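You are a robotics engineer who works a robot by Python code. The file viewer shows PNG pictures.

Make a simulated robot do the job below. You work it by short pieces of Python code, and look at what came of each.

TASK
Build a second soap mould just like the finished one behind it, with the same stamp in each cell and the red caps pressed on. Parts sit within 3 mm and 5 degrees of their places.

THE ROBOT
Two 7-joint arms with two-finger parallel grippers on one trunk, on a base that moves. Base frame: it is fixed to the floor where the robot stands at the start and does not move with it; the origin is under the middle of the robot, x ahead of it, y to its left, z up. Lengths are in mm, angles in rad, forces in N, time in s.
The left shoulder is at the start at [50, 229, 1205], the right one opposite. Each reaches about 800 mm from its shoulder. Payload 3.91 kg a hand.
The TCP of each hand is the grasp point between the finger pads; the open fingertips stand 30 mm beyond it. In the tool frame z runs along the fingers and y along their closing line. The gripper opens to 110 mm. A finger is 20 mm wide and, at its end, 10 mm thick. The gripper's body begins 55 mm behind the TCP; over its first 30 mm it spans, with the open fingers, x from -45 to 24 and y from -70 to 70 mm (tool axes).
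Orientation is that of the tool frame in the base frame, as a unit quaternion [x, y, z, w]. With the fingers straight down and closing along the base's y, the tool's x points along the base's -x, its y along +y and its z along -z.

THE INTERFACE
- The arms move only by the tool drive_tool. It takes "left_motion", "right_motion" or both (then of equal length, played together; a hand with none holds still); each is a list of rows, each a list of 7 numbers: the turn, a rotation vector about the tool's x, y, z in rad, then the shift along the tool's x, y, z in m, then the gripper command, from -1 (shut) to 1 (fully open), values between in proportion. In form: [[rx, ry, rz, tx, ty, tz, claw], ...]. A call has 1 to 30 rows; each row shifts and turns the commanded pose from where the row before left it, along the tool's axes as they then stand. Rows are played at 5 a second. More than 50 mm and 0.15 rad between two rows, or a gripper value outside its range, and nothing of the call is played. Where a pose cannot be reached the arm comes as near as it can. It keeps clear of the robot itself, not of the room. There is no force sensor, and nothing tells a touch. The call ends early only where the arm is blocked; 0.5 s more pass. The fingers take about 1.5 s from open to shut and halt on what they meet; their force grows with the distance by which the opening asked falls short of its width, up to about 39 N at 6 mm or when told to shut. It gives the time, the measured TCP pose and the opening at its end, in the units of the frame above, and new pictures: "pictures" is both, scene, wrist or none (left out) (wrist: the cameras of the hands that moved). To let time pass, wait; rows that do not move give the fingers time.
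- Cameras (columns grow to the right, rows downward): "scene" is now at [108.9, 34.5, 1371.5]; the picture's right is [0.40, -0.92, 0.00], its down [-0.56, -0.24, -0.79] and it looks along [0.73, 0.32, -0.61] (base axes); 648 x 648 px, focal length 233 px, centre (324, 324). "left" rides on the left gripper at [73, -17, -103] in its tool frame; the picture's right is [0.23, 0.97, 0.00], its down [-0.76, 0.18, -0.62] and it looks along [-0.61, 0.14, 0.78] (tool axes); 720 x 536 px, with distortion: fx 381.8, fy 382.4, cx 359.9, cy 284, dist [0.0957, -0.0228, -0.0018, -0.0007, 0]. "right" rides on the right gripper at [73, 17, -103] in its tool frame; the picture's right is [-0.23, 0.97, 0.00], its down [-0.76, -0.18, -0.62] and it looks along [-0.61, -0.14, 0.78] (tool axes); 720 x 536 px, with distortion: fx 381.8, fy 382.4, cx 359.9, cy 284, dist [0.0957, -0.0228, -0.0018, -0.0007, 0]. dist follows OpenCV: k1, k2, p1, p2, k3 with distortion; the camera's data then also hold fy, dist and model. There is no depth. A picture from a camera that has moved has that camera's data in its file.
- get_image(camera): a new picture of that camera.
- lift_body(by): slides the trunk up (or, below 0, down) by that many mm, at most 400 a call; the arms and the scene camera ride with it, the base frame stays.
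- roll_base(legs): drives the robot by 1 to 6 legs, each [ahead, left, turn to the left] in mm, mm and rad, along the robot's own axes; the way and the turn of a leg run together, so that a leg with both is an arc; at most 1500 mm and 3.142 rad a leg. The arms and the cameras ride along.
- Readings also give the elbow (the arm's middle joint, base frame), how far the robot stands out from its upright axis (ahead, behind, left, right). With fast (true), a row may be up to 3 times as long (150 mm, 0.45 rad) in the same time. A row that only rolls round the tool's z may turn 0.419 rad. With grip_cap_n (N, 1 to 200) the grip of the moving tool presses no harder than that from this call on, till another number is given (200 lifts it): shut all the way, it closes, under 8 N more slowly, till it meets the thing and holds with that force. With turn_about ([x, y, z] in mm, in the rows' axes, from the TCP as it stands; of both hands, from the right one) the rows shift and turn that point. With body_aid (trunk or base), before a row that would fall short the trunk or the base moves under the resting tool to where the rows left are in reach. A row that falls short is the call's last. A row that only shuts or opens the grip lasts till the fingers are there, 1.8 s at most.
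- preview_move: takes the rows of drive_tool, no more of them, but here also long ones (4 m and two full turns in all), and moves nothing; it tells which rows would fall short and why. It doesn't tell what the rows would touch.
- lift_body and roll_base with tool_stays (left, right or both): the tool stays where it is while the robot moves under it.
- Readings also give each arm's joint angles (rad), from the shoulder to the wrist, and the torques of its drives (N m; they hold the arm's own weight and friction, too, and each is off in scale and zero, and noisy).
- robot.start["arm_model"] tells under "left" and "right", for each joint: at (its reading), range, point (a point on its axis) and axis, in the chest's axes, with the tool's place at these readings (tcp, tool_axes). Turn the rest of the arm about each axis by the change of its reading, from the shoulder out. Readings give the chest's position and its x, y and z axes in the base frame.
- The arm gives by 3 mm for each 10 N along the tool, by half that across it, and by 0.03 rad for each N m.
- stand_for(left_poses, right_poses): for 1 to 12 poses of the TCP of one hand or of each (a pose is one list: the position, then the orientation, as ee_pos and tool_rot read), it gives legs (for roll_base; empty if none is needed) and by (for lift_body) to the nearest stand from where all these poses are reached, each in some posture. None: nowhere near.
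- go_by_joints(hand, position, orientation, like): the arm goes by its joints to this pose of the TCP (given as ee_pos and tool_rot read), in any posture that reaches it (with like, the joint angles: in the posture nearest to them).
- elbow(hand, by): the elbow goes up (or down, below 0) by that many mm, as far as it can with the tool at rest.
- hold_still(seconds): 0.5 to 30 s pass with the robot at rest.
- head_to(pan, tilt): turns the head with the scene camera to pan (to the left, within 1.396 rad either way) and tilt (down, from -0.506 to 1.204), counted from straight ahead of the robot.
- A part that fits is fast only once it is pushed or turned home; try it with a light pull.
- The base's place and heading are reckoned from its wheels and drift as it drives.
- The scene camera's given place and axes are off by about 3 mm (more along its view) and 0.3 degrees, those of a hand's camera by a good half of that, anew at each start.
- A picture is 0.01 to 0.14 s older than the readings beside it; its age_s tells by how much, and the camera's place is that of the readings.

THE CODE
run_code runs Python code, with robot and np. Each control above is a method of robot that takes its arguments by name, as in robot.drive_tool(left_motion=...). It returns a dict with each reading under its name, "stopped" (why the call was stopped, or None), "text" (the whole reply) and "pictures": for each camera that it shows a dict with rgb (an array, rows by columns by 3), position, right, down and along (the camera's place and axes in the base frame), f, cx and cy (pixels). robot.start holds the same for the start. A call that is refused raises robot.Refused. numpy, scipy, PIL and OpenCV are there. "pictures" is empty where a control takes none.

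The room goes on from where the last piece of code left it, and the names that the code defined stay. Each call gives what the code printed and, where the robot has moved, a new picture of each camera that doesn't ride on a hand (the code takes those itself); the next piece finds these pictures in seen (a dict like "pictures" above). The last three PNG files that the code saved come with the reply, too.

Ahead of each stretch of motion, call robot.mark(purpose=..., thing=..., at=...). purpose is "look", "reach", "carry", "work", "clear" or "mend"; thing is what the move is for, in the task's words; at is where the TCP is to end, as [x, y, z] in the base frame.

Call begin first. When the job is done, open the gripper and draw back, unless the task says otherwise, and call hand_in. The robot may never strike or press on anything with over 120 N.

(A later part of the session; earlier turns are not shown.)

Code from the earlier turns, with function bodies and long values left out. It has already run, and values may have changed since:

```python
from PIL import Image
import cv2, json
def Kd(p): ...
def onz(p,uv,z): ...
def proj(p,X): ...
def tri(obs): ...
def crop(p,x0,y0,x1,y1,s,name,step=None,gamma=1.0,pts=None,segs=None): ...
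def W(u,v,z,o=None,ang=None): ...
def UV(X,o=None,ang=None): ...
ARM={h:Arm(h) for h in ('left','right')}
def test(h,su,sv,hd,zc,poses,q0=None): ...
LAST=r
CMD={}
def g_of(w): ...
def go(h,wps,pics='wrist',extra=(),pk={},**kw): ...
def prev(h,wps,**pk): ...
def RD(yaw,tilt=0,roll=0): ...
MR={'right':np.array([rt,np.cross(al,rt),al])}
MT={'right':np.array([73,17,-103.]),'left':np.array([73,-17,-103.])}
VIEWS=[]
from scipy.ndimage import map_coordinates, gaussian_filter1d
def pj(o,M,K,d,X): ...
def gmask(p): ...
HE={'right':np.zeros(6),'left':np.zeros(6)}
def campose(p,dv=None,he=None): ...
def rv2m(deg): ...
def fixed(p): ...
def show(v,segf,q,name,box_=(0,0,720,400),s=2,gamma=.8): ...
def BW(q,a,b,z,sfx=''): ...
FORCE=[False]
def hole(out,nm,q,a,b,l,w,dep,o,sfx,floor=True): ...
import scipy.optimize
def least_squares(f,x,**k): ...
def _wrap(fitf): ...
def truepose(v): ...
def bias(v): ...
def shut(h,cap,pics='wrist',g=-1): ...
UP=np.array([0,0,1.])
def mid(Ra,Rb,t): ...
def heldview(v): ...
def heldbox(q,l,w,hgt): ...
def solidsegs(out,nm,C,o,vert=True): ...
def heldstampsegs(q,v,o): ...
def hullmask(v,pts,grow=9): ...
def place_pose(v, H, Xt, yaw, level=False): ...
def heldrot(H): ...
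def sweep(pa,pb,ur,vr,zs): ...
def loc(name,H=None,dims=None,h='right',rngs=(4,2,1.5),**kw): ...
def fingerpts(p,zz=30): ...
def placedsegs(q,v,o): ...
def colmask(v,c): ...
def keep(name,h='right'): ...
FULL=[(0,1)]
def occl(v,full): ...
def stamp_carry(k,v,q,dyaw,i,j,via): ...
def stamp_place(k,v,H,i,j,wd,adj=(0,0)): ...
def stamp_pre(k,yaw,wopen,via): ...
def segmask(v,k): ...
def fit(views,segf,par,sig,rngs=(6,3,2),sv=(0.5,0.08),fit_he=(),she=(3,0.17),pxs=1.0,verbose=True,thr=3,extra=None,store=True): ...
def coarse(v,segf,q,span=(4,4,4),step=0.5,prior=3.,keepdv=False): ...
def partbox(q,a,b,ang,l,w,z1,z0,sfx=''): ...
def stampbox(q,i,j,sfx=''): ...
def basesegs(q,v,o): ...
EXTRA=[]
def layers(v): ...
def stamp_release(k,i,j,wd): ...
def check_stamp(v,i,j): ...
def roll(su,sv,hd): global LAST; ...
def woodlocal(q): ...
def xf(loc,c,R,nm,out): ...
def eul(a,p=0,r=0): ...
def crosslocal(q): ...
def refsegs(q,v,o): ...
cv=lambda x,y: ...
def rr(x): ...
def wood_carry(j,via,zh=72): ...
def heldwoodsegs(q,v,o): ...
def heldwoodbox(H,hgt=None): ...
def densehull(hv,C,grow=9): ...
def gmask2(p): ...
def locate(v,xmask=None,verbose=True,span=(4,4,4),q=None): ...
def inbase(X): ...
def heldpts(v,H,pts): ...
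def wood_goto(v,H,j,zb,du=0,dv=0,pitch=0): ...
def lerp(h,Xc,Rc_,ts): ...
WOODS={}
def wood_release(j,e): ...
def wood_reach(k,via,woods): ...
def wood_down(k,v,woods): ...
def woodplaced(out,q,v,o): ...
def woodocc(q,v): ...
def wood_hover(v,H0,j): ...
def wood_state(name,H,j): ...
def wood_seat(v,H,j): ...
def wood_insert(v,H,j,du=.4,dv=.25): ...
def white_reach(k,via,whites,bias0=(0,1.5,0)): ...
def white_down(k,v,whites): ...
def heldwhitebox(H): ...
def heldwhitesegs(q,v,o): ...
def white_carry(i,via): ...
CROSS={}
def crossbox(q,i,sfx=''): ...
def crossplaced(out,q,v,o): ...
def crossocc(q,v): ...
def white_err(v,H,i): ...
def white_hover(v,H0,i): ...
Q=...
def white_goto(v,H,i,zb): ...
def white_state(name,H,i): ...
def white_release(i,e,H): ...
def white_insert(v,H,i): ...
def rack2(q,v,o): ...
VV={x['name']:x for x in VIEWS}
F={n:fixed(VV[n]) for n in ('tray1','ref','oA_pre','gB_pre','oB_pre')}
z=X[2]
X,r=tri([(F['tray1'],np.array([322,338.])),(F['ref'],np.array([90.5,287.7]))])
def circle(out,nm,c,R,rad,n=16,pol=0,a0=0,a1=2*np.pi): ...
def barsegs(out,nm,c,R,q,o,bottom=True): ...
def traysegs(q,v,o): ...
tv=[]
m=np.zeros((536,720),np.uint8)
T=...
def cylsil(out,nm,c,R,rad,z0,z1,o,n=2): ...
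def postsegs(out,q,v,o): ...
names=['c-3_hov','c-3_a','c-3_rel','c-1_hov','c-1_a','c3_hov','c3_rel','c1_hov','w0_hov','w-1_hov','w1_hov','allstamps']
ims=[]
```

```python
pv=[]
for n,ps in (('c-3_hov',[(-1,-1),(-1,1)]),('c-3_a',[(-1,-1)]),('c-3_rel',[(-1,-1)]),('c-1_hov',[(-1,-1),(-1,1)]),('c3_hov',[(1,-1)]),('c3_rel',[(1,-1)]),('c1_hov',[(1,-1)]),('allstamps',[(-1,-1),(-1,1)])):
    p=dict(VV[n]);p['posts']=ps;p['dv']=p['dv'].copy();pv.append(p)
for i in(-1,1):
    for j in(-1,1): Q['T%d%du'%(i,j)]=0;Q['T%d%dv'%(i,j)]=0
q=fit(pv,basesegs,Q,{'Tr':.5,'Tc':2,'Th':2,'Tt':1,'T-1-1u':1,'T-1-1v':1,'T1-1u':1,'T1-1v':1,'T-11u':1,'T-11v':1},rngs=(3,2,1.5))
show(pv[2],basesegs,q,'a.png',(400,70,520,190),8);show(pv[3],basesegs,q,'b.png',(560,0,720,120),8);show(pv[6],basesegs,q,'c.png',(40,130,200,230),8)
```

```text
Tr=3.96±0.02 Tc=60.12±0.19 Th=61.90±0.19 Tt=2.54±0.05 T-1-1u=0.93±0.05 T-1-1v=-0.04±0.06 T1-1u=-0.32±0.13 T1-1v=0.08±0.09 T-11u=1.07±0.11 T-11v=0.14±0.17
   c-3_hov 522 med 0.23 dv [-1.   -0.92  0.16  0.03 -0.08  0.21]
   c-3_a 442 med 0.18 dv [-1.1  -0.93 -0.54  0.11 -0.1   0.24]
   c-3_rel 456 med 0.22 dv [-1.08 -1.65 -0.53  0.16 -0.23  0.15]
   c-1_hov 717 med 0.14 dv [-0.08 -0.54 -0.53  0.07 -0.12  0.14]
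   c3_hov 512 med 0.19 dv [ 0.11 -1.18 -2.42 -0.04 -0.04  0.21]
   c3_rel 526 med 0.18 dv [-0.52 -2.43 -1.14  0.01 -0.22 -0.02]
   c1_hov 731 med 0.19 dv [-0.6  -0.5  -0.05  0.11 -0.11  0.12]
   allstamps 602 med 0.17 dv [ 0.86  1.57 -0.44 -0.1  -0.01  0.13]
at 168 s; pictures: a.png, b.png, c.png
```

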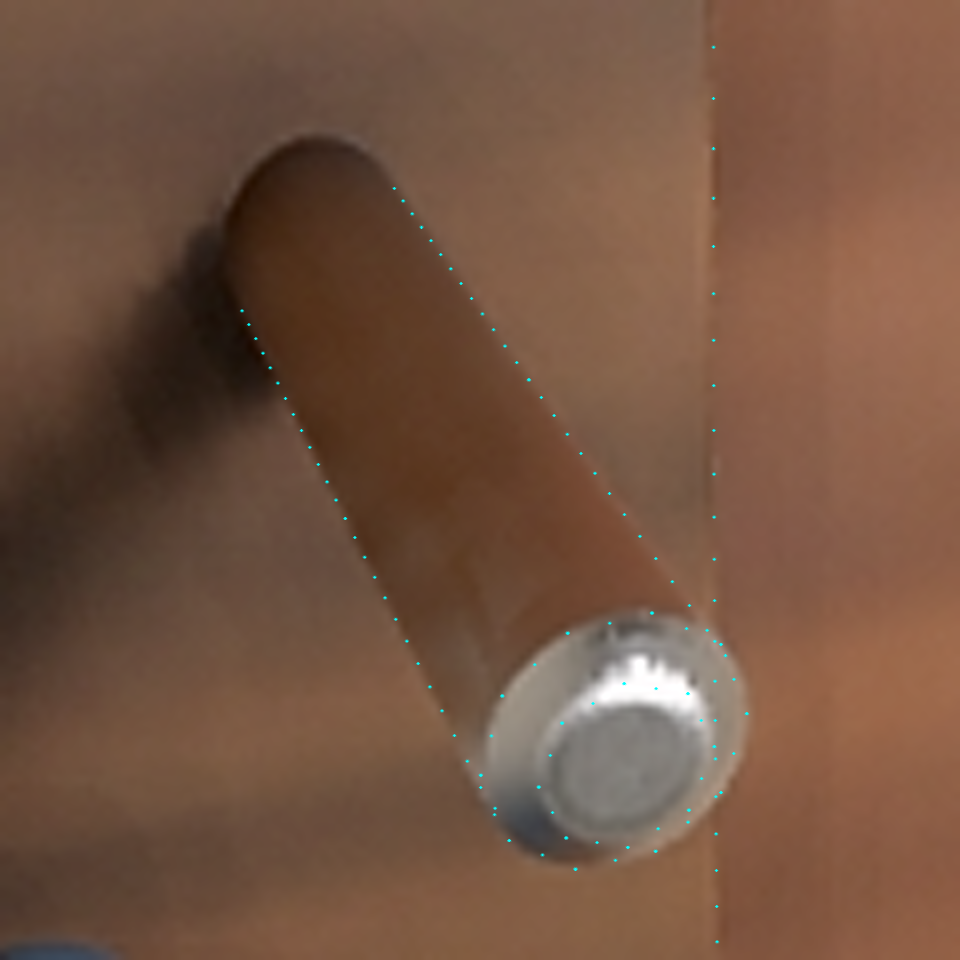

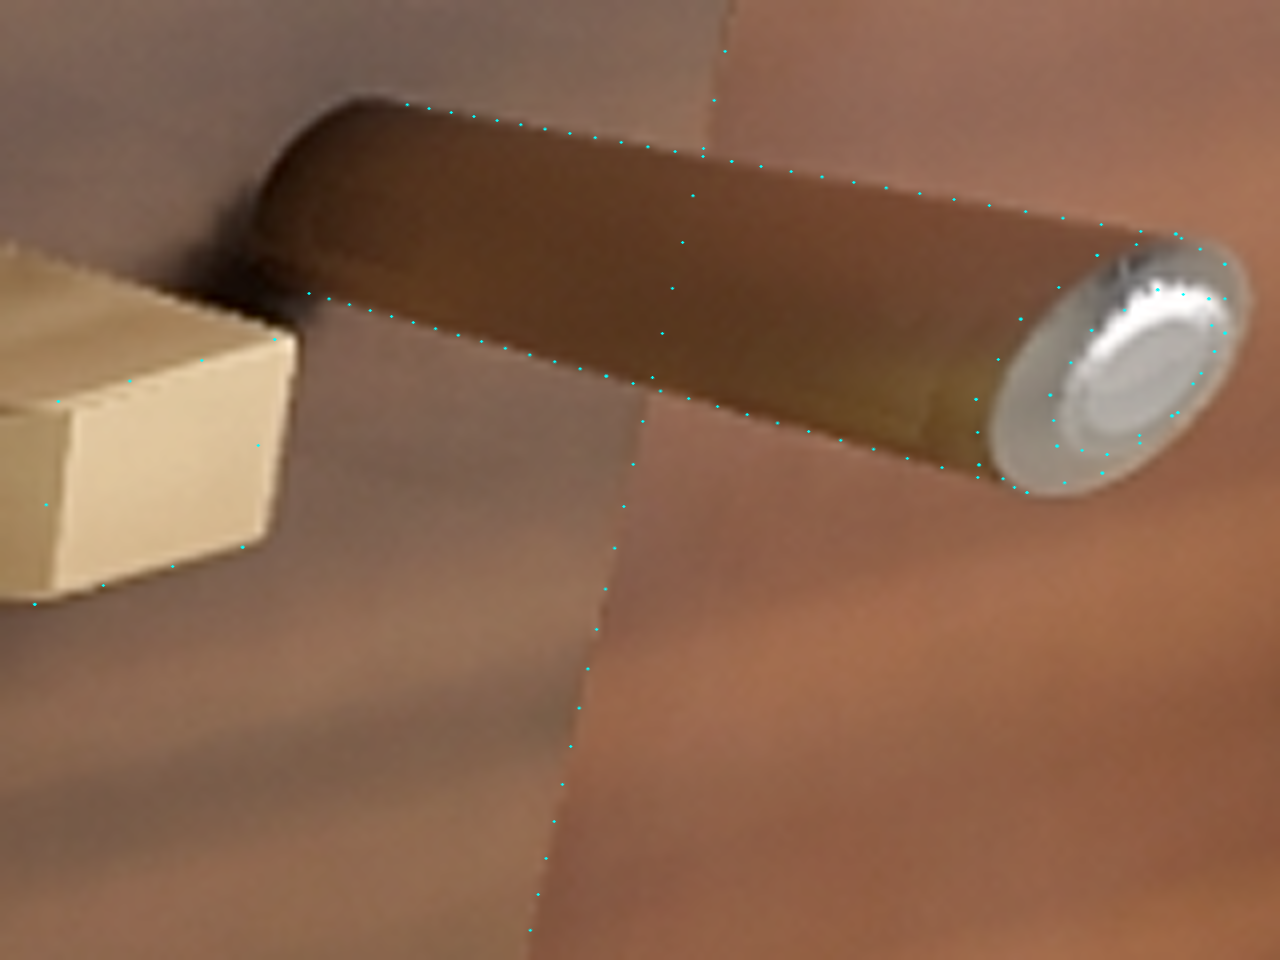

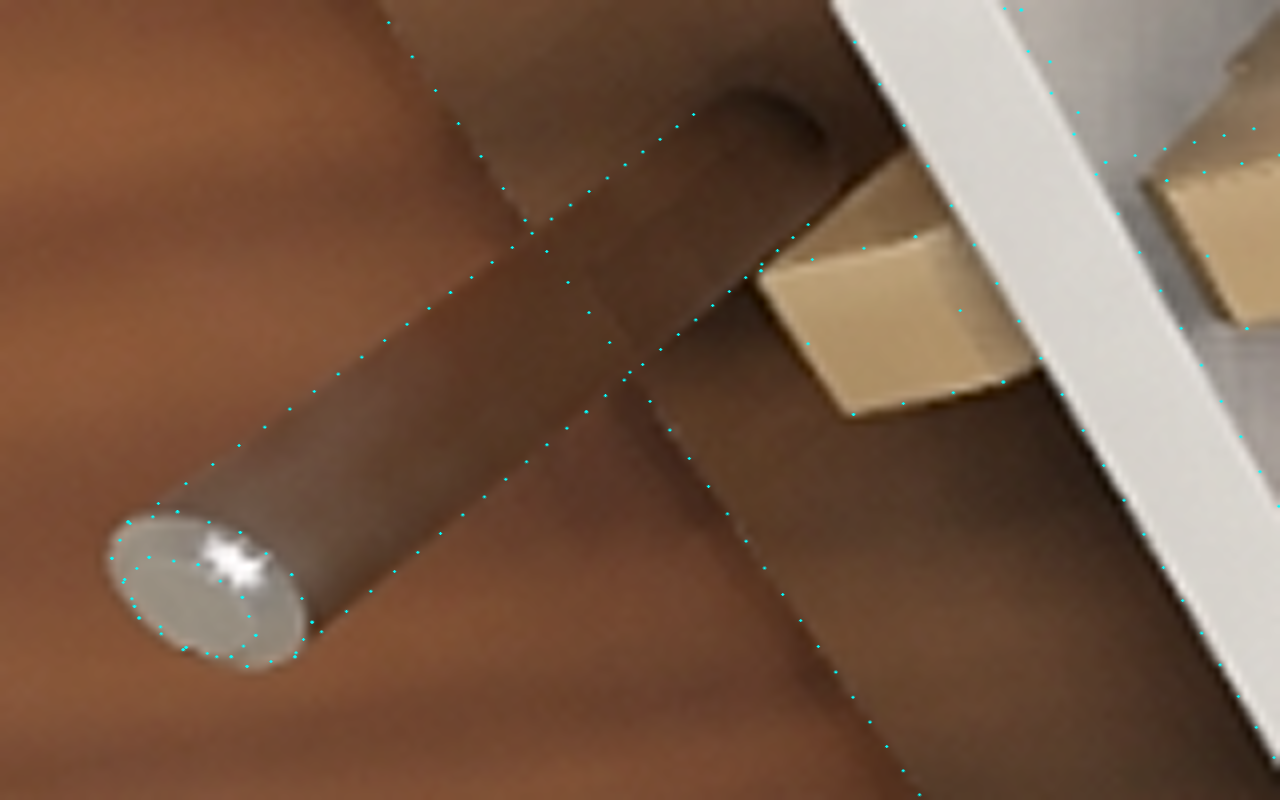

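```python
Q.update(Tu=147.2,Tv=60,Tr=3.97,Tc=60.1,Th=62,Tt=2.4)
import scipy.ndimage as ndi
for p in VIEWS:
    m=colmask(p,'r');lab,n=ndi.label(m);f=fixed(p);o=[]
    for k in range(1,n+1):
        ys,xs=np.nonzero(lab==k)
        if len(xs)<150: continue
        X=UV(onz(f,[[xs.mean(),ys.mean()]],934))
        if X[0]>175 and X[0]<330 and X[1]<270: o.append((X[:2].round(0).tolist(),len(xs),'edge' if xs.min()<1 or ys.min()<1 or xs.max()>718 else ''))
    if o: print(p['name'],p.get('base'),o)
```

```text
ref None [([208.0, 98.0], 1111, 'edge'), ([197.0, 254.0], 500, '')]
tray1 None [([198.0, 254.0], 1048, '')]
yA_pre None [([305.0, 71.0], 3940, '')]
yA_at None [([308.0, 79.0], 409, 'edge')]
yA_hov 1 [([208.0, 91.0], 1359, 'edge')]
yA_in 1 [([202.0, 89.0], 1057, 'edge')]
yA_in2 1 [([202.0, 89.0], 1057, 'edge')]
yA_in3 1 [([202.0, 89.0], 1064, 'edge')]
yA_rel 1 [([201.0, 88.0], 950, 'edge')]
gA_pre None [([307.0, 69.0], 4758, 'edge'), ([211.0, 104.0], 1060, 'edge'), ([198.0, 239.0], 280, '')]
gA_hov 1 [([225.0, 48.0], 2454, ''), ([207.0, 93.0], 1621, '')]
gA_in 1 [([225.0, 48.0], 2782, ''), ([207.0, 93.0], 1828, '')]
gA_rel 1 [([225.0, 48.0], 2827, ''), ([207.0, 93.0], 1829, '')]
oA_pre None [([198.0, 255.0], 5251, 'edge'), ([301.0, 83.0], 312, 'edge')]
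c3_hov  [([220.0, 46.0], 974, ''), ([296.0, 65.0], 981, ''), ([201.0, 90.0], 737, '')]
c3_a  [([220.0, 46.0], 1043, ''), ([297.0, 66.0], 1080, ''), ([198.0, 82.0], 370, '')]
c3_b  [([220.0, 45.0], 1320, ''), ([292.0, 58.0], 766, '')]
c3_rel  [([221.0, 46.0], 1292, ''), ([292.0, 58.0], 736, '')]
c1_hov  [([219.0, 45.0], 1074, ''), ([295.0, 64.0], 1066, ''), ([201.0, 90.0], 834, '')]
c1_a  [([219.0, 45.0], 1247, ''), ([294.0, 64.0], 1205, 'edge'), ([194.0, 80.0], 332, '')]
c1_b  [([218.0, 44.0], 1430, ''), ([281.0, 61.0], 493, 'edge')]
c1_rel  [([218.0, 44.0], 1451, ''), ([281.0, 61.0], 451, 'edge')]
c-1_hov  [([219.0, 45.0], 1202, 'edge'), ([201.0, 90.0], 909, '')]
c-1_a  [([210.0, 44.0], 671, 'edge'), ([200.0, 87.0], 784, '')]
c-1_b  [([204.0, 87.0], 552, '')]
c-1_rel  [([204.0, 87.0], 555, '')]
c-3_hov  [([192.0, 84.0], 322, 'edge')]
at 168 s; pictures: none, as the robot has not moved
```

```python
def redcontour(v,uv,box=90,excl=True):
    im=v['rgb'].astype(np.float32);rd=(im[...,0]-im[...,1])/(im[...,0]+im[...,1]+10)
    m=colmask(v,'r');lab,n=ndi.label(ndi.binary_fill_holes(ndi.binary_closing(m,iterations=2)))
    ys,xs=np.nonzero(lab);k=lab[ys,xs][np.argmin((xs-uv[0])**2+(ys-uv[1])**2)];mm=(lab==k).astype(np.uint8)
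    c=max(cv2.findContours(mm,cv2.RETR_EXTERNAL,cv2.CHAIN_APPROX_NONE)[0],key=len)[:,0].astype(float)
    cs=gaussian_filter1d(c,3,axis=0,mode='wrap');tg=np.roll(cs,-1,0)-np.roll(cs,1,0);tg/=np.linalg.norm(tg,axis=1)[:,None]+1e-9;nr=np.c_[-tg[:,1],tg[:,0]]
    if ((cs-cs.mean(0))*nr).sum()<0: nr=-nr
    s=np.arange(-5,5.01,.25);G=cs[:,None]+s[None,:,None]*nr[:,None]
    pr=np.stack([map_coordinates(im[...,k],[G[...,1],G[...,0]],order=1,mode='nearest') for k in range(3)],-1)
    g=np.linalg.norm(gaussian_filter1d(pr,2.,axis=1,order=1),axis=-1)*np.exp(-.5*(s/3.5)**2);off=s[g.argmax(1)];P=cs+off[:,None]*nr
    ok=(P[:,0]>5)&(P[:,0]<714)&(P[:,1]>5)&(P[:,1]<530)&(abs(off)<3.5)
    out=pr[:,-3];ok&=~(out[:,2]>out[:,0])   # not against the blue fingers or the body
    if excl:
        if 'mask' not in v: v['mask']=gmask(v)
        ok[ok]&=v['mask'][P[ok,1].astype(int),P[ok,0].astype(int)]==0
    return P[ok][::2]
_an=np.linspace(0,2*np.pi,72,endpoint=False);_cs=np.c_[np.cos(_an),np.sin(_an),0*_an]
def cappts(r,h,f,fb=0.3):
    return np.vstack([_cs*(r-fb),_cs*r+[0,0,fb]]+[_cs*(r-f+f*np.cos(a))+[0,0,h-f+f*np.sin(a)] for a in np.linspace(0,np.pi/2,4)])
def hulldist(P,uv):
    hl=scipy.spatial.ConvexHull(uv);return (P@hl.equations[:,:2].T+hl.equations[:,2]).max(1)
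import scipy.spatial
def W3(P): return W(0,0,0)+P@np.array([W(1,0,0)-W(0,0,0),W(0,1,0)-W(0,0,0),[0,0,1]])
CAPS={'A':(207,93),'B':(225,48),'C':(304,68),'D':(198,254)}
ob=[]
for n,ks in (('ref','AD'),('tray1','D'),('yA_pre','C'),('gA_pre','C'),('gA_hov','AB'),('gA_in','AB'),('gA_rel','AB'),('oA_pre','D'),('c3_hov','ABC'),('c1_hov','ABC'),('c1_a','BC'),('c-1_hov','AB')):
    p=VV[n] if n not in('ref','tray1','oA_pre') else [t for t in tv if t['name']==n][0];f=fixed(p);sh=np.array([-7.1,-2.7,0]) if p.get('base')=='' else np.zeros(3)
    for k in ks: ob.append((p,k,sh,redcontour(p,proj(f,W(*(np.r_[CAPS[k],934]+sh))))))
vn=sorted({p['name'] for p,*_ in ob})
def cres(x,split=False):
    r,h,f,z0=x[:4];out=[]
    for p,k,sh,P in ob:
        i='ABCD'.index(k);j=vn.index(p['name']);d=x[12+6*j:18+6*j];o,M=campose(p,p.get('dv',np.zeros(6))+d)
        out.append(hulldist(P,pj(o,M,*Kd(p),W3(cappts(r,h,f)+np.r_[x[4+2*i:6+2*i],z0]+sh))))
    if split: return out
    e=np.concatenate(out);return np.r_[np.sign(e)*np.sqrt(np.log1p((e/.6)**2))*.6,(z0-923.4)/.5,x[12:]/np.tile([.6,.6,.6,.12,.12,.12],len(vn))]
x0=np.r_[11,20,2,923.4,np.ravel([CAPS[k] for k in 'ABCD']),np.zeros(6*len(vn))]
s=scipy.optimize.least_squares(cres,x0,max_nfev=40);print(s.x[:12].round(2));print([(p['name'],k,len(P),round(float(np.median(abs(e))),2)) for (p,k,_,P),e in zip(ob,cres(s.x,True))]);print(s.x[12:].reshape(-1,6))
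```

```text
[ 10.76  19.24   2.19 922.52 209.74  95.24 228.1   49.8  305.69  69.51 198.84 254.11]
[('ref', 'A', 24, 0.23), ('ref', 'D', 37, 0.22), ('tray1', 'D', 32, 0.16), ('yA_pre', 'C', 99, 0.39), ('gA_pre', 'C', 97, 0.83), ('gA_hov', 'A', 39, 0.09), ('gA_hov', 'B', 77, 0.13), ('gA_in', 'A', 44, 0.11), ('gA_in', 'B', 84, 0.12), ('gA_rel', 'A', 33, 0.11), ('gA_rel', 'B', 80, 0.11), ('oA_pre', 'D', 92, 0.68), ('c3_hov', 'A', 13, 0.12), ('c3_hov', 'B', 51, 0.29), ('c3_hov', 'C', 50, 0.18), ('c1_hov', 'A', 27, 0.15), ('c1_hov', 'B', 52, 0.19), ('c1_hov', 'C', 52, 0.12), ('c1_a', 'B', 52, 0.19), ('c1_a', 'C', 31, 0.13), ('c-1_hov', 'A', 25, 0.18), ('c-1_hov', 'B', 46, 0.11)]
[[ 0.12  0.08  0.07 -0.01 -0.01  0.03]
 [ 0.17  0.06  0.38 -0.05 -0.04  0.03]
 [ 0.19  0.09  0.45 -0.09 -0.06  0.09]
 [-0.32 -0.25  0.4  -0.07 -0.01 -0.05]
 [ 0.21 -0.43  0.44 -0.05 -0.03 -0.01]
 [ 0.22 -0.23  0.47 -0.04 -0.03  0.02]
 [-0.51 -0.29 -0.22 -0.01 -0.01  0.  ]
 [ 0.31 -0.31  0.4  -0.03 -0.04  0.01]
 [ 0.18  0.5  -0.78 -0.03 -0.01 -0.  ]
 [ 0.09  0.14 -0.1   0.06 -0.08 -0.07]
 [-0.23  0.25 -0.07  0.02  0.04  0.05]
 [-0.42  0.39 -0.17  0.01  0.02  0.01]]
at 168 s; pictures: none, as the robot has not moved
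```

```python
A=ARM['right']
q0=np.array(LAST['right_joint angles'])
print(UV([0,0,0]))
for st in ((150,-455,65),(130,-455,60),(170,-455,62)):
    print(st)
    test('right',*st,1207,[('start',90,16,1060,30),('via',290,90,1085,-40),('b1hov',338,299,1075,-90),('b1',338,299,963,-90),('up',338,299,1060,-90),('via',338,80,1065,-90),('far',-10,60,1045,-90),('far',-10,60,1012,-90),('b2hov',338,348,1040,-90),('b2',338,348,963,-90),('via',338,60,1065,-90),('via',150,0,1065,-90),('near',-10,-60,1045,-90),('near',-10,-60,1012,-90)],q0)
```

```text
[ 248.34 -611.98    0.  ]
(150, -455, 65)
start    yaw   30 err   0.0 mg 0.16 [ 0.91  1.94 -0.87  2.36 -1.36  1.47 -2.05] elbow uvz [ 389.   11. 1277.]
via      yaw  -40 err   0.0 mg 0.10 [ 1.37  2.46 -1.3   2.11 -1.36  1.61 -1.64] elbow uvz [ 493. -131. 1258.]
b1hov    yaw  -90 err   0.0 mg 0.55 [ 0.72  2.02 -1.15  1.06 -1.09  1.42 -1.35] elbow uvz [ 387.    5. 1301.]
b1       yaw  -90 err   0.0 mg 0.67 [ 0.71  1.9  -1.43  1.07 -0.97  1.13 -1.38] elbow uvz [ 374.   24. 1270.]
up       yaw  -90 err   0.0 mg 0.53 [ 0.57  2.03 -1.17  1.07 -0.95  1.32 -1.39] elbow uvz [ 375.    8. 1314.]
via      yaw  -90 err  11.6 mg 0.00 [ 1.48  2.57 -1.4   2.1  -1.44  1.64 -0.91] elbow uvz [ 505. -163. 1233.]
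far      yaw  -90 err   0.0 mg 0.34 [ 1.48  1.48 -1.38  2.03 -1.53  1.66  0.11] elbow uvz [ 289.   72. 1207.]
far      yaw  -90 err   0.0 mg 0.44 [ 1.43  1.49 -1.44  2.03 -1.58  1.57  0.1 ] elbow uvz [ 290.   71. 1203.]
b2hov    yaw  -90 err   0.0 mg 0.43 [ 1.04  1.71 -1.12  0.65 -1.46  1.58 -1.48] elbow uvz [ 347.   48. 1227.]
b2       yaw  -90 err   0.0 mg 0.59 [ 0.86  1.66 -1.36  0.62 -1.12  1.33 -1.52] elbow uvz [ 335.   54. 1215.]
via      yaw  -90 err  40.3 mg 0.00 [ 1.57  2.57 -1.4   2.17 -1.47  1.71 -0.89] elbow uvz [ 506. -164. 1211.]
via      yaw  -90 err   0.0 mg 0.04 [ 1.11  2.2  -1.07  2.48 -1.31  1.43 -0.11] elbow uvz [ 444.  -51. 1291.]
near     yaw  -90 err   0.0 mg 0.16 [ 1.54  1.37 -1.42  2.36 -1.49  1.66  0.55] elbow uvz [ 255.   80. 1207.]
near     yaw  -90 err   0.0 mg 0.15 [ 1.56  1.38 -1.58  2.36 -1.59  1.56  0.55] elbow uvz [ 256.   79. 1206.]
(130, -455, 60)
start    yaw   30 err   0.0 mg 0.17 [ 0.97  1.82 -0.88  2.34 -1.4   1.55 -2.05] elbow uvz [ 391.   11. 1252.]
via      yaw  -40 err   0.0 mg 0.18 [ 1.27  2.38 -1.26  2.09 -1.33  1.55 -1.66] elbow uvz [ 489. -136. 1275.]
b1hov    yaw  -90 err   0.0 mg 0.56 [ 0.56  1.94 -0.95  1.03 -1.12  1.44 -1.35] elbow uvz [ 385.    3. 1294.]
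b1       yaw  -90 err   0.0 mg 0.75 [ 0.56  1.82 -1.2   1.03 -1.03  1.17 -1.38] elbow uvz [ 375.   20. 1260.]
up       yaw  -90 err   0.0 mg 0.60 [ 0.4   1.97 -0.97  1.04 -0.97  1.34 -1.39] elbow uvz [ 373.    6. 1308.]
via      yaw  -90 err   0.0 mg 0.07 [ 1.38  2.5  -1.38  2.08 -1.4   1.56 -0.93] elbow uvz [ 502. -172. 1256.]
far      yaw  -90 err   0.0 mg 0.35 [ 1.57  1.4  -1.47  2.01 -1.53  1.66  0.09] elbow uvz [ 289.   66. 1209.]
far      yaw  -90 err   0.0 mg 0.45 [ 1.55  1.4  -1.57  2.01 -1.58  1.56  0.09] elbow uvz [ 291.   66. 1206.]
b2hov    yaw  -90 err   0.0 mg 0.36 [ 1.5   1.56 -1.36  0.58 -1.69  1.65 -1.51] elbow uvz [ 336.   48. 1210.]
b2       yaw  -90 err   0.0 mg 0.51 [ 1.14  1.53 -1.43  0.55 -1.33  1.41 -1.53] elbow uvz [ 330.   51. 1197.]
via      yaw  -90 err   0.0 mg 0.02 [ 1.45  2.54 -1.39  2.15 -1.42  1.61 -0.91] elbow uvz [ 507. -188. 1240.]
via      yaw  -90 err   0.0 mg 0.05 [ 1.    2.14 -0.97  2.46 -1.3   1.41 -0.13] elbow uvz [ 442.  -58. 1299.]
near     yaw  -90 err   0.0 mg 0.17 [ 1.65  1.3  -1.54  2.35 -1.48  1.63  0.53] elbow uvz [ 259.   73. 1215.]
near     yaw  -90 err   0.0 mg 0.16 [ 1.64  1.3  -1.66  2.35 -1.58  1.54  0.53] elbow uvz [ 259.   73. 1212.]
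(170, -455, 62)
start    yaw   30 err   0.0 mg 0.22 [ 1.17  1.68 -1.03  2.29 -1.44  1.65 -1.95] elbow uvz [ 388.   39. 1223.]
via      yaw  -40 err   0.0 mg 0.21 [ 1.24  2.35 -1.22  2.13 -1.32  1.54 -1.55] elbow uvz [ 512. -113. 1281.]
b1hov    yaw  -90 err   0.0 mg 0.58 [ 0.56  1.96 -0.94  1.09 -1.12  1.43 -1.27] elbow uvz [ 410.    9. 1299.]
b1       yaw  -90 err   0.0 mg 0.73 [ 0.55  1.84 -1.18  1.1  -1.05  1.16 -1.29] elbow uvz [ 399.   27. 1265.]
up       yaw  -90 err   0.0 mg 0.58 [ 0.41  1.99 -0.96  1.1  -0.99  1.33 -1.3 ] elbow uvz [ 399.   11. 1312.]
via      yaw  -90 err   0.0 mg 0.09 [ 1.37  2.47 -1.37  2.13 -1.4   1.55 -0.81] elbow uvz [ 530. -152. 1258.]
far      yaw  -90 err   0.0 mg 0.37 [ 1.66  1.33 -1.58  1.94 -1.52  1.64  0.12] elbow uvz [ 290.   76. 1215.]
far      yaw  -90 err   0.0 mg 0.46 [ 1.62  1.33 -1.64  1.94 -1.57  1.54  0.12] elbow uvz [ 290.   76. 1210.]
b2hov    yaw  -90 err   0.0 mg 0.36 [ 1.45  1.6  -1.35  0.69 -1.65  1.64 -1.4 ] elbow uvz [ 370.   50. 1210.]
b2       yaw  -90 err   0.0 mg 0.62 [ 1.12  1.58 -1.42  0.67 -1.33  1.39 -1.42] elbow uvz [ 364.   53. 1202.]
via      yaw  -90 err   0.0 mg 0.05 [ 1.43  2.52 -1.37  2.2  -1.41  1.6  -0.79] elbow uvz [ 535. -167. 1244.]
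via      yaw  -90 err   0.0 mg 0.08 [ 0.87  2.05 -0.84  2.44 -1.3   1.4  -0.01] elbow uvz [ 446.  -24. 1302.]
near     yaw  -90 err   0.0 mg 0.26 [ 1.72  1.22 -1.63  2.26 -1.48  1.6   0.55] elbow uvz [ 256.   80. 1225.]
near     yaw  -90 err   0.0 mg 0.25 [ 1.68  1.22 -1.71  2.26 -1.57  1.52  0.55] elbow uvz [ 255.   80. 1218.]
at 168 s; pictures: none, as the robot has not moved
```

```python
X0,Ra=CMD['right']
robot.mark(purpose='clear',thing='white cross divider',at=(X0+70*UP).tolist())
go('right',[(X0+70*UP,Ra,g_of(26))],pics='none',pk=dict(endv=12,startv=10))
vtop=keep('allwhite');vtop['woods_in']=list(WOODS);vtop['cross_in']=list(CROSS);vtop['posts']=[(-1,-1)];locate(vtop);show(vtop,basesegs,Q,'a.png')
robot.mark(purpose='reach',thing='metal bar',at=W(338,299,963).tolist())
r=roll(130,-455,61)
print(r['text'])
```

```text
t=169.8 rows=4 uvz [-124.62  -30.07 1063.9 ] err uvz [1.48 1.47 0.2 ] rot err deg [ 0.06 -0.07 -0.21] w 26.2 q [ 1.51  1.82 -1.33  2.34 -1.44  1.69 -2.01] elbow [ 136. -173. 1221.] chest z 1207.4
allwhite score 0.84 n 743 med 0.24 dv [-1.26 -0.65 -0.87  0.12 -0.26  0.23] bias [1.46 0.23 0.23] [ 0.19 -0.29 -0.03]
leg [-317.6019134136061, -307.129753933733, 0.4594758056480248]
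None 173.0 [ 139.06 -462.11    0.  ] 59.42575229764645 [399.0, 295.0, 570.0, 597.0]
left [-391.31 -665.08 1227.9 ]
right [ 117.2    15.96 1065.2 ]
time_s: 173.0
left_ee_pos: [-153.6, 623.2, 1227.9]
left_tool_rot: [-0.565, 0.825, 0.001, 0.0]
left_width: 110.1
left_joint angles: [0.019, 2.04, 0.269, 1.721, 2.087, -1.756, 0.26]
left_joint torques: [5.25, 11.89, 3.03, -1.89, 0.11, 0.0, -0.02]
left_elbow: [-313.7, 377.0, 1352.6]
right_ee_pos: [599.3, 228.8, 1065.2]
right_tool_rot: [-0.296, 0.955, -0.001, 0.001]
right_width: 26.2
right_joint angles: [1.513, 1.82, -1.335, 2.342, -1.438, 1.693, -2.012]
right_joint torques: [1.95, -1.58, 4.48, 0.39, 0.1, 0.4, -0.01]
right_elbow: [627.5, -66.7, 1215.4]
trunk travel left (down, up): [-428.0, 75.0]
robot x, y, heading: [130.7, 131.6, 1.196]
stands out: [399.0, 295.0, 570.0, 597.0]
chest position: [133.2, 132.2, 1207.8]
chest axes: [[0.3629, 0.9318, 0.0002], [-0.9318, 0.3629, 0.0006], [0.0005, -0.0004, 1.0]]
head pan, tilt: [-0.85, 0.621]
at 173 s; pictures: scene, a.png
```

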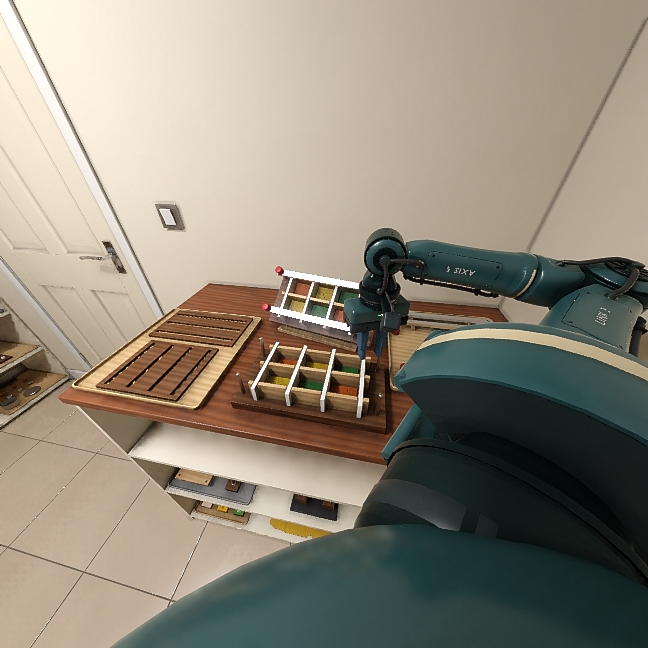

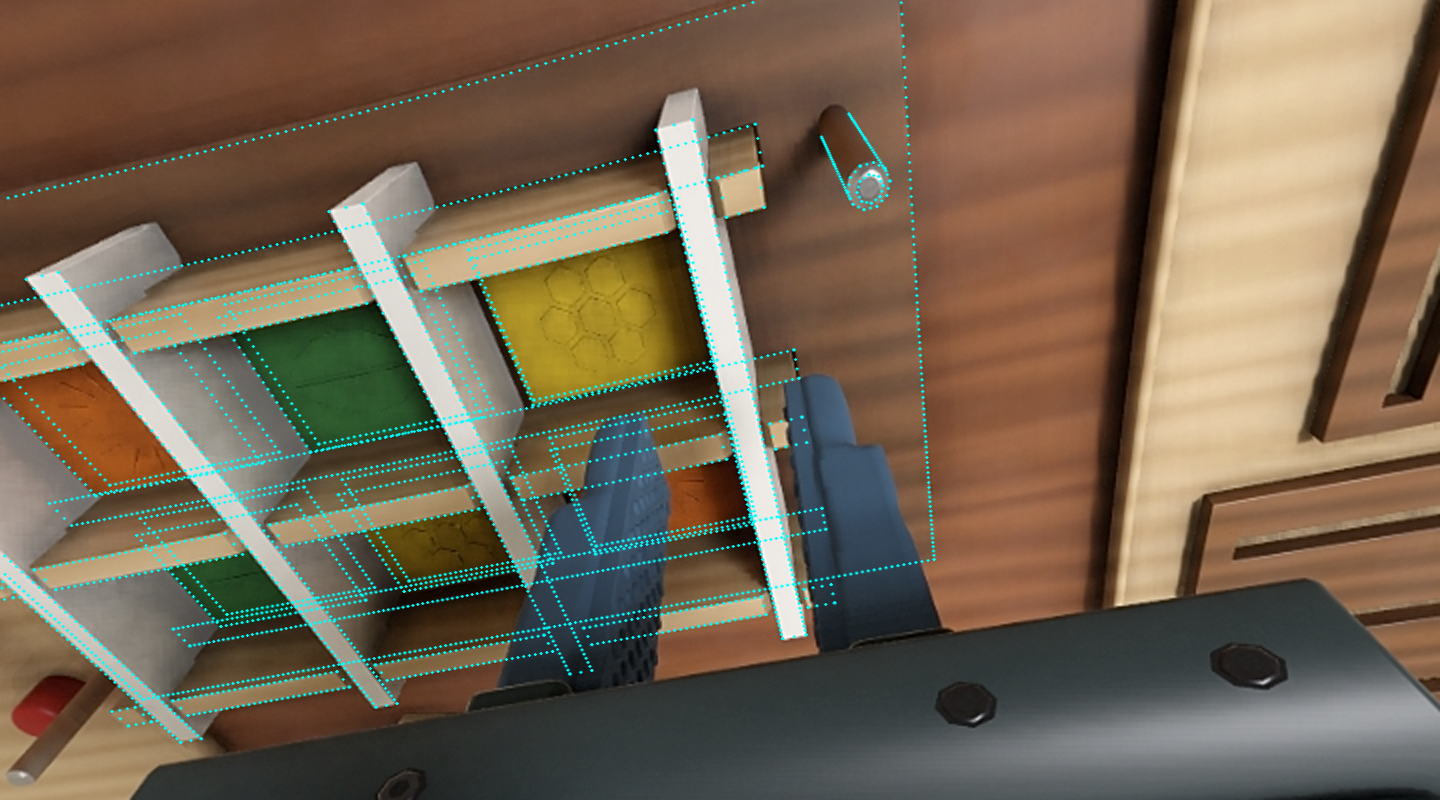

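```python
for p in VIEWS:
    if p.get('base')=='': p['base']='2'
Q.update(bu2=Q['bu'],bv2=Q['bv'],ba2=Q['ba']);QS2=dict(Q)
v3=keep('s3');v3['woods_in']=list(WOODS);v3['cross_in']=list(CROSS);v3['base']='';v3['full']=list(FULL);v3['posts']=[(1,-1)]
v3['dv']=np.zeros(6);layers(v3);print(coarse(v3,basesegs,Q,span=(16,16,2),step=1,prior=12));show(v3,basesegs,Q,'a.png')
```

```text
(array([-2., 10., -1.]), 0.89)
at 173 s; pictures: a.png
```

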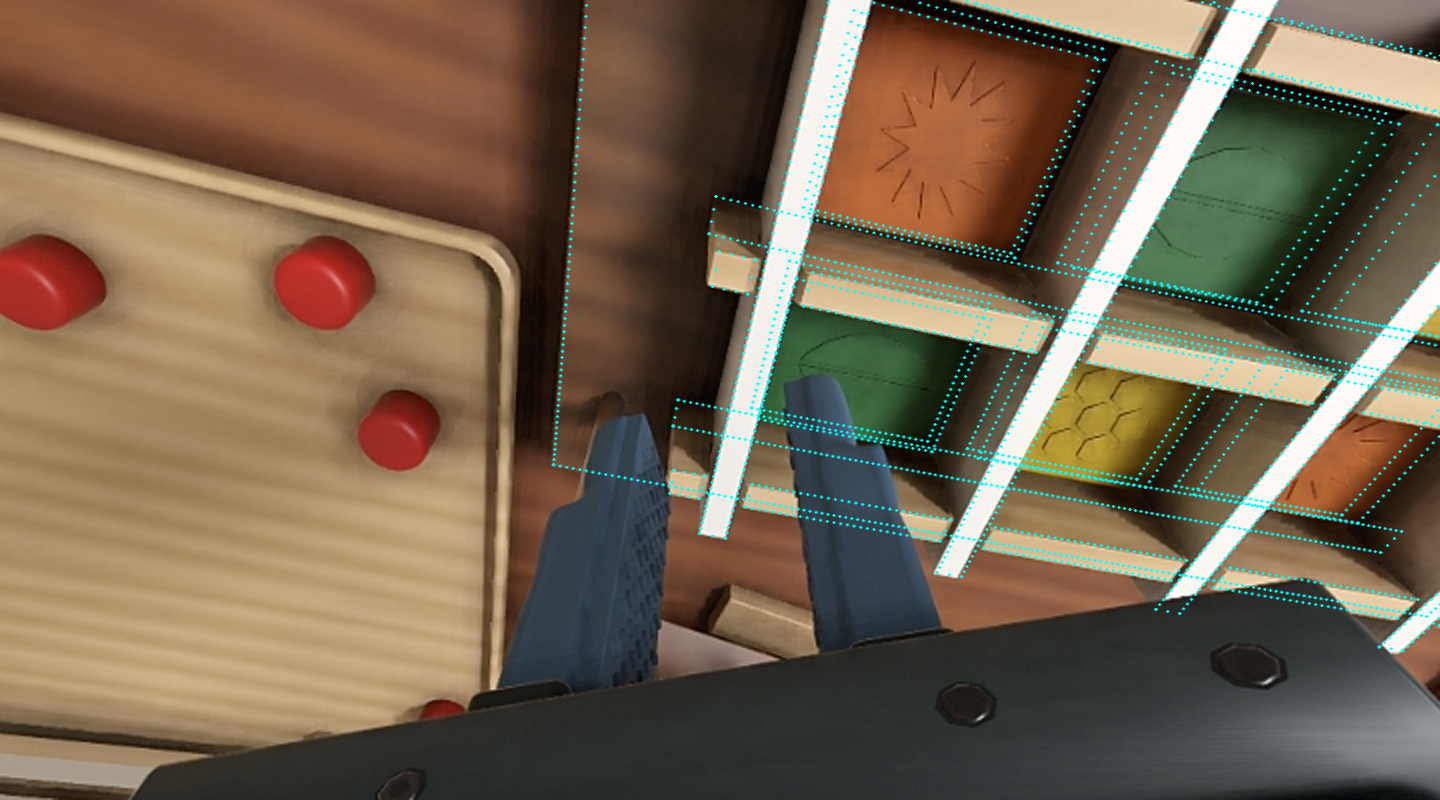

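```python
d=UV(W(0,0,0)+v3['dv'][:3]);print(d)
Q['bu']-=d[0];Q['bv']-=d[1];v3['dv']=np.r_[0,0,v3['dv'][2],0,0,0];v3['sv']=(.3,.3,1.5,.15,.15,.05);layers(v3)
q=fit([v3],basesegs,Q,{'bu':3,'bv':3,'ba':.6},rngs=(3,2,1.5));Q.update(q);show(v3,basesegs,Q,'a.png')
def from1(u,v):
    a=np.radians(Q['ba']-Q['ba1']);du,dv_=u-Q['bu1'],v-Q['bv1'];return np.array([Q['bu']+du*np.cos(a)-dv_*np.sin(a),Q['bv']+du*np.sin(a)+dv_*np.cos(a)])
T1=dict(T);CAPS1={k:s.x[4+2*i:6+2*i].copy() for i,k in enumerate('ABCD')}
for k in('b1','b2'):
    T[k+'u'],T[k+'v']=from1(T1[k+'u'],T1[k+'v']);T[k+'a']=T1[k+'a']+Q['ba']-Q['ba1']
CAPS={k:from1(*CAPS1[k]) for k in CAPS1}
print(T,CAPS)
f=fixed(v3)
for k in 'ABC':
    P=redcontour(v3,proj(f,W(*CAPS[k],934)));o,M=campose(v3)
    s_=scipy.optimize.least_squares(lambda x:hulldist(P,pj(o,M,*Kd(v3),W3(cappts(10.8,19,2.2)+np.r_[x,922.8]))),CAPS[k],loss='soft_l1',f_scale=.5);print(k,s_.x,CAPS[k],np.median(abs(s_.fun)))
```

```text
[-10.19  -0.39  -1.  ]
bu=-2.97±0.32 bv=-0.24±0.34 ba=0.07±0.06
   s3 629 med 0.35 dv [-0.    0.   -1.58  0.01 -0.05  0.  ]
{'RL': np.float64(320.6402408364224), 'RW': np.float64(17.897389150653915), 'RT': np.float64(9.455625142452787), 'RH': np.float64(147.35869533890215), 'RD': np.float64(9.666882823943224), 'Rz': np.float64(943.2052120821676), 'b1u': np.float64(348.17690159349445), 'b1v': np.float64(295.91933919696174), 'b1a': np.float64(-0.14865335076503902), 'b2u': np.float64(348.4446500248574), 'b2v': np.float64(344.4263203144874), 'b2a': np.float64(-0.21736629108585848)} {'A': array([213.66,  92.47]), 'B': array([231.86,  46.97]), 'C': array([309.51,  66.39]), 'D': array([203.35, 251.38])}
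A [213.73  92.69] [213.66  92.47] 0.20415312892549053
B [231.89  47.22] [231.86  46.97] 0.1559052344491363
C [309.45  66.5 ] [309.51  66.39] 0.11710759993674458
at 173 s; pictures: a.png
```

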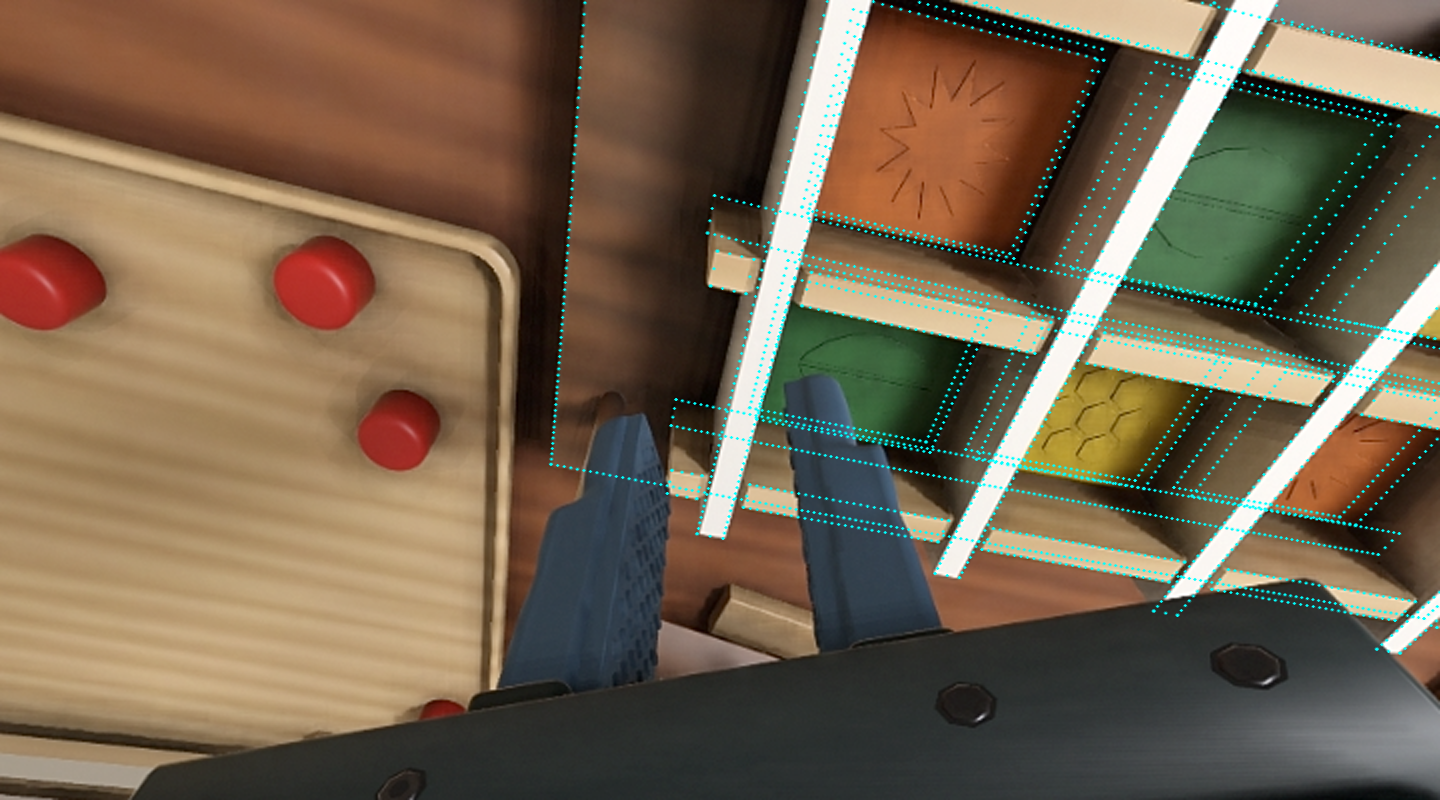

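```python
f=fixed(tv[2]);print([UV(onz(f,[p],933.6)) for p in ([509.5,200],[502.5,215],[612,245],[628,241])])
f=fixed(tv[4]);print([UV(onz(f,[p],933.6)) for p in ([612,243],[638,237])])
f=fixed(tv[3]);print([UV(onz(f,[p],933.6)) for p in ([596,19],[635,1])])
crop(tv[2],480,170,660,290,7,'a.png',gamma=.8);crop(tv[4],580,210,700,300,8,'b.png',gamma=.8)
```

```text
[array([250.88, 276.46, 933.6 ]), array([257.98, 277.82, 933.6 ]), array([254.69, 333.26, 933.6 ]), array([250.64, 338.23, 933.6 ])]
[array([260.38, 276.45, 933.6 ]), array([250.19, 278.28, 933.6 ])]
[array([438.67, 278.08, 933.6 ]), array([438.62, 288.87, 933.6 ])]
at 173 s; pictures: a.png, b.png
```

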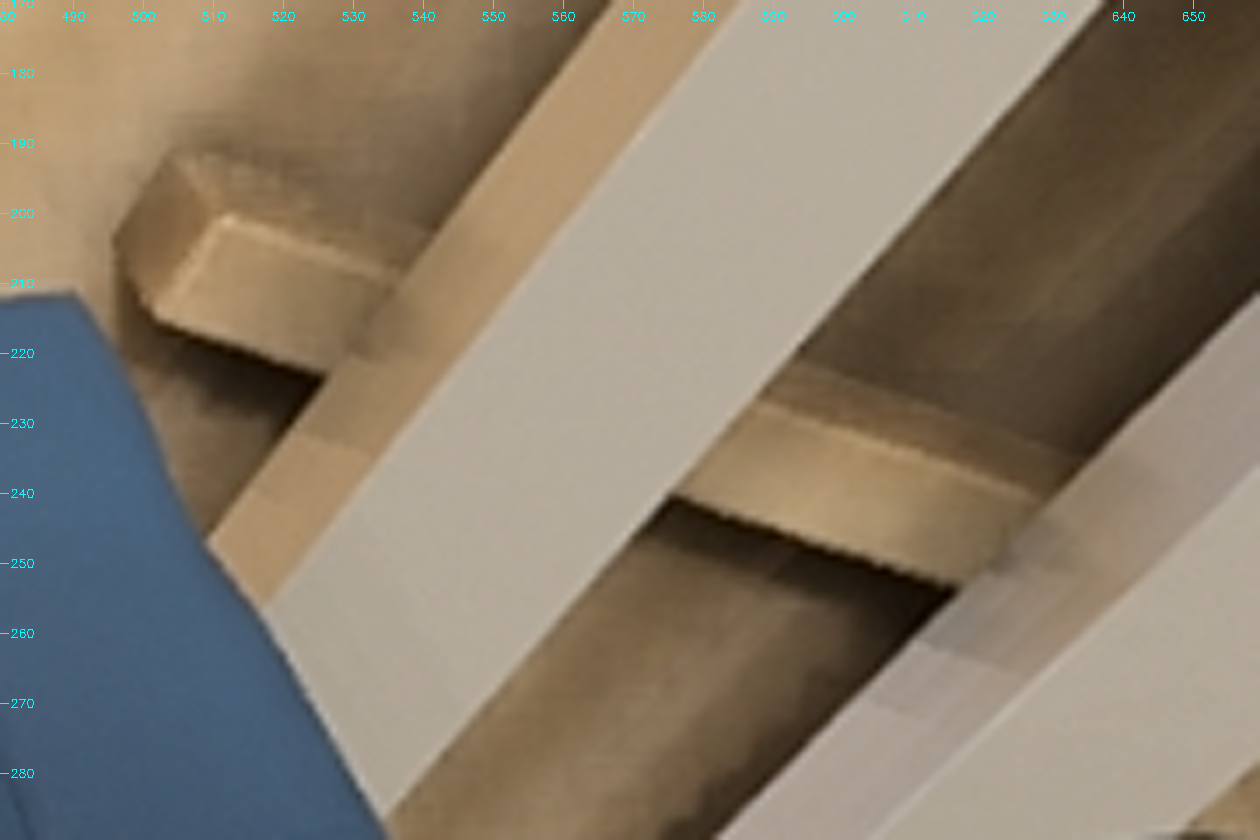

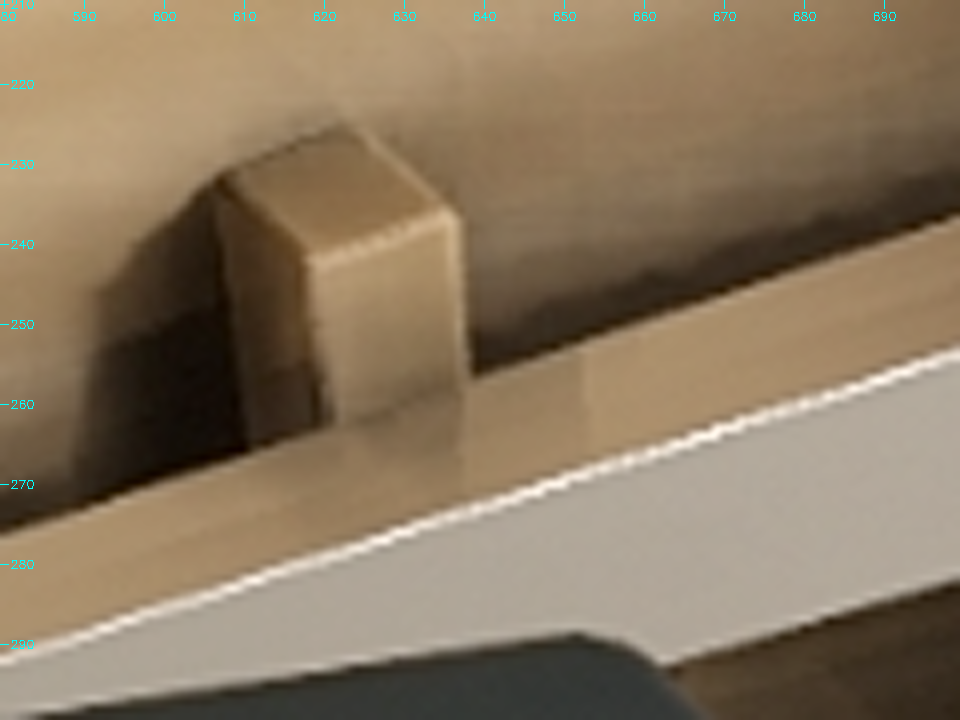

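```python
def fakeview(X,R):
    Rm=R.as_matrix();he=HE['right'];return X+Rm@(MT['right']+he[:3]),MR['right']@rv2m(he[3:]).T@Rm.T
K_,d_=Kd(v3)
bu_,bv_=T['b1u'],T['b1v']
for off,z in((0,963),(-6,963),(-12,963),(-12,1000),(-12,1060),(-80,1075),(-90,1090),(-80,1100)):
    o,M=fakeview(W(bu_+off,bv_,z),RD(-90))
    print(off,z,[pj(o,M,K_,d_,W(bu_+a,bv_+b,zz)[None])[0].round(0).tolist() for a,b,zz in((-85.2,-22,933.6),(-85.2,-10,933.6),(-85.2,12,933.6),(87,-22,933.6),(87,25,933.6),(-147,0,943),(147,0,943),(-147,48,943),(147,48,943))])
X0,Ra=CMD['right'];Rg=RD(-90+T['b1a'])
wp=[(W(215,95,1095),mid(Ra,Rg,.4),g_of(30)),(W(262,215,1100),mid(Ra,Rg,.82),None),(W(bu_-80,bv_,1090),Rg,None)]
prev('right',wp+[(W(bu_-10,bv_,1000),Rg,None),(W(bu_-10,bv_,963),Rg,None),(W(bu_-10,bv_,1000),Rg,None),(W(bu_-10,T['b2v'],1000),Rg,None),(W(bu_-10,T['b2v'],963),Rg,None),(W(bu_-10,T['b2v'],1030),Rg,None)])
test('right',139,-462,59.4,1207.8,[('v1',215,95,1095,-21),('v2',262,215,1100,-69),('look',bu_-80,bv_,1090,-90),('b1',bu_-10,bv_,963,-90),('b2h',bu_-10,T['b2v'],1030,-90),('b2',bu_-10,T['b2v'],963,-90)],np.array(LAST['right_joint angles']))
```

```text
0 963 [[200.0, -57.0], [245.0, -71.0], [330.0, -99.0], [358.0, 368.0], [445.0, 355.0], [110.0, -713.0], [416.0, 438.0], [481.0, -927.0], [499.0, 429.0]]
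-6 963 [[212.0, -25.0], [255.0, -38.0], [337.0, -64.0], [360.0, 375.0], [446.0, 362.0], [136.0, -618.0], [418.0, 444.0], [483.0, -804.0], [499.0, 435.0]]
-12 963 [[223.0, 4.0], [264.0, -8.0], [343.0, -32.0], [363.0, 381.0], [448.0, 369.0], [158.0, -534.0], [419.0, 449.0], [485.0, -697.0], [499.0, 440.0]]
-12 1000 [[252.0, -4.0], [284.0, -14.0], [347.0, -33.0], [362.0, 333.0], [436.0, 321.0], [220.0, -386.0], [412.0, 397.0], [441.0, -474.0], [483.0, 388.0]]
-12 1060 [[279.0, -13.0], [303.0, -20.0], [350.0, -35.0], [362.0, 276.0], [424.0, 265.0], [267.0, -274.0], [404.0, 334.0], [413.0, -332.0], [463.0, 325.0]]
-80 1075 [[324.0, 130.0], [343.0, 125.0], [378.0, 116.0], [379.0, 325.0], [431.0, 316.0], [329.0, -10.0], [414.0, 371.0], [430.0, -42.0], [465.0, 364.0]]
-90 1090 [[330.0, 138.0], [347.0, 134.0], [380.0, 126.0], [380.0, 321.0], [430.0, 312.0], [336.0, 14.0], [414.0, 366.0], [428.0, -15.0], [462.0, 359.0]]
-80 1100 [[326.0, 118.0], [344.0, 113.0], [377.0, 105.0], [378.0, 306.0], [427.0, 297.0], [332.0, -12.0], [411.0, 351.0], [423.0, -41.0], [459.0, 344.0]]
25 every row is in reach
v1       yaw  -21 err   0.0 mg 0.38 [ 0.96  2.19 -0.99  2.08 -1.25  1.46 -1.76] elbow uvz [ 458.  -80. 1311.]
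v2       yaw  -69 err   0.0 mg 0.46 [ 0.61  2.11 -0.89  1.55 -1.13  1.39 -1.34] elbow uvz [ 415.  -40. 1334.]
look     yaw  -90 err   0.0 mg 0.58 [ 0.1   1.99 -0.58  1.09 -0.98  1.39 -1.22] elbow uvz [ 355.   11. 1324.]
b1       yaw  -90 err   0.0 mg 0.75 [ 0.25  1.82 -0.99  1.01 -0.93  1.13 -1.39] elbow uvz [ 371.   21. 1269.]
b2h      yaw  -90 err   0.0 mg 0.52 [-0.48  1.76 -0.06  0.56 -1.01  1.44 -1.54] elbow uvz [ 330.   45. 1249.]
b2       yaw  -90 err   0.0 mg 0.18 [-0.97  1.79  0.    0.52 -0.62  1.26 -1.63] elbow uvz [ 309.   55. 1229.]
at 173 s; pictures: scene
```

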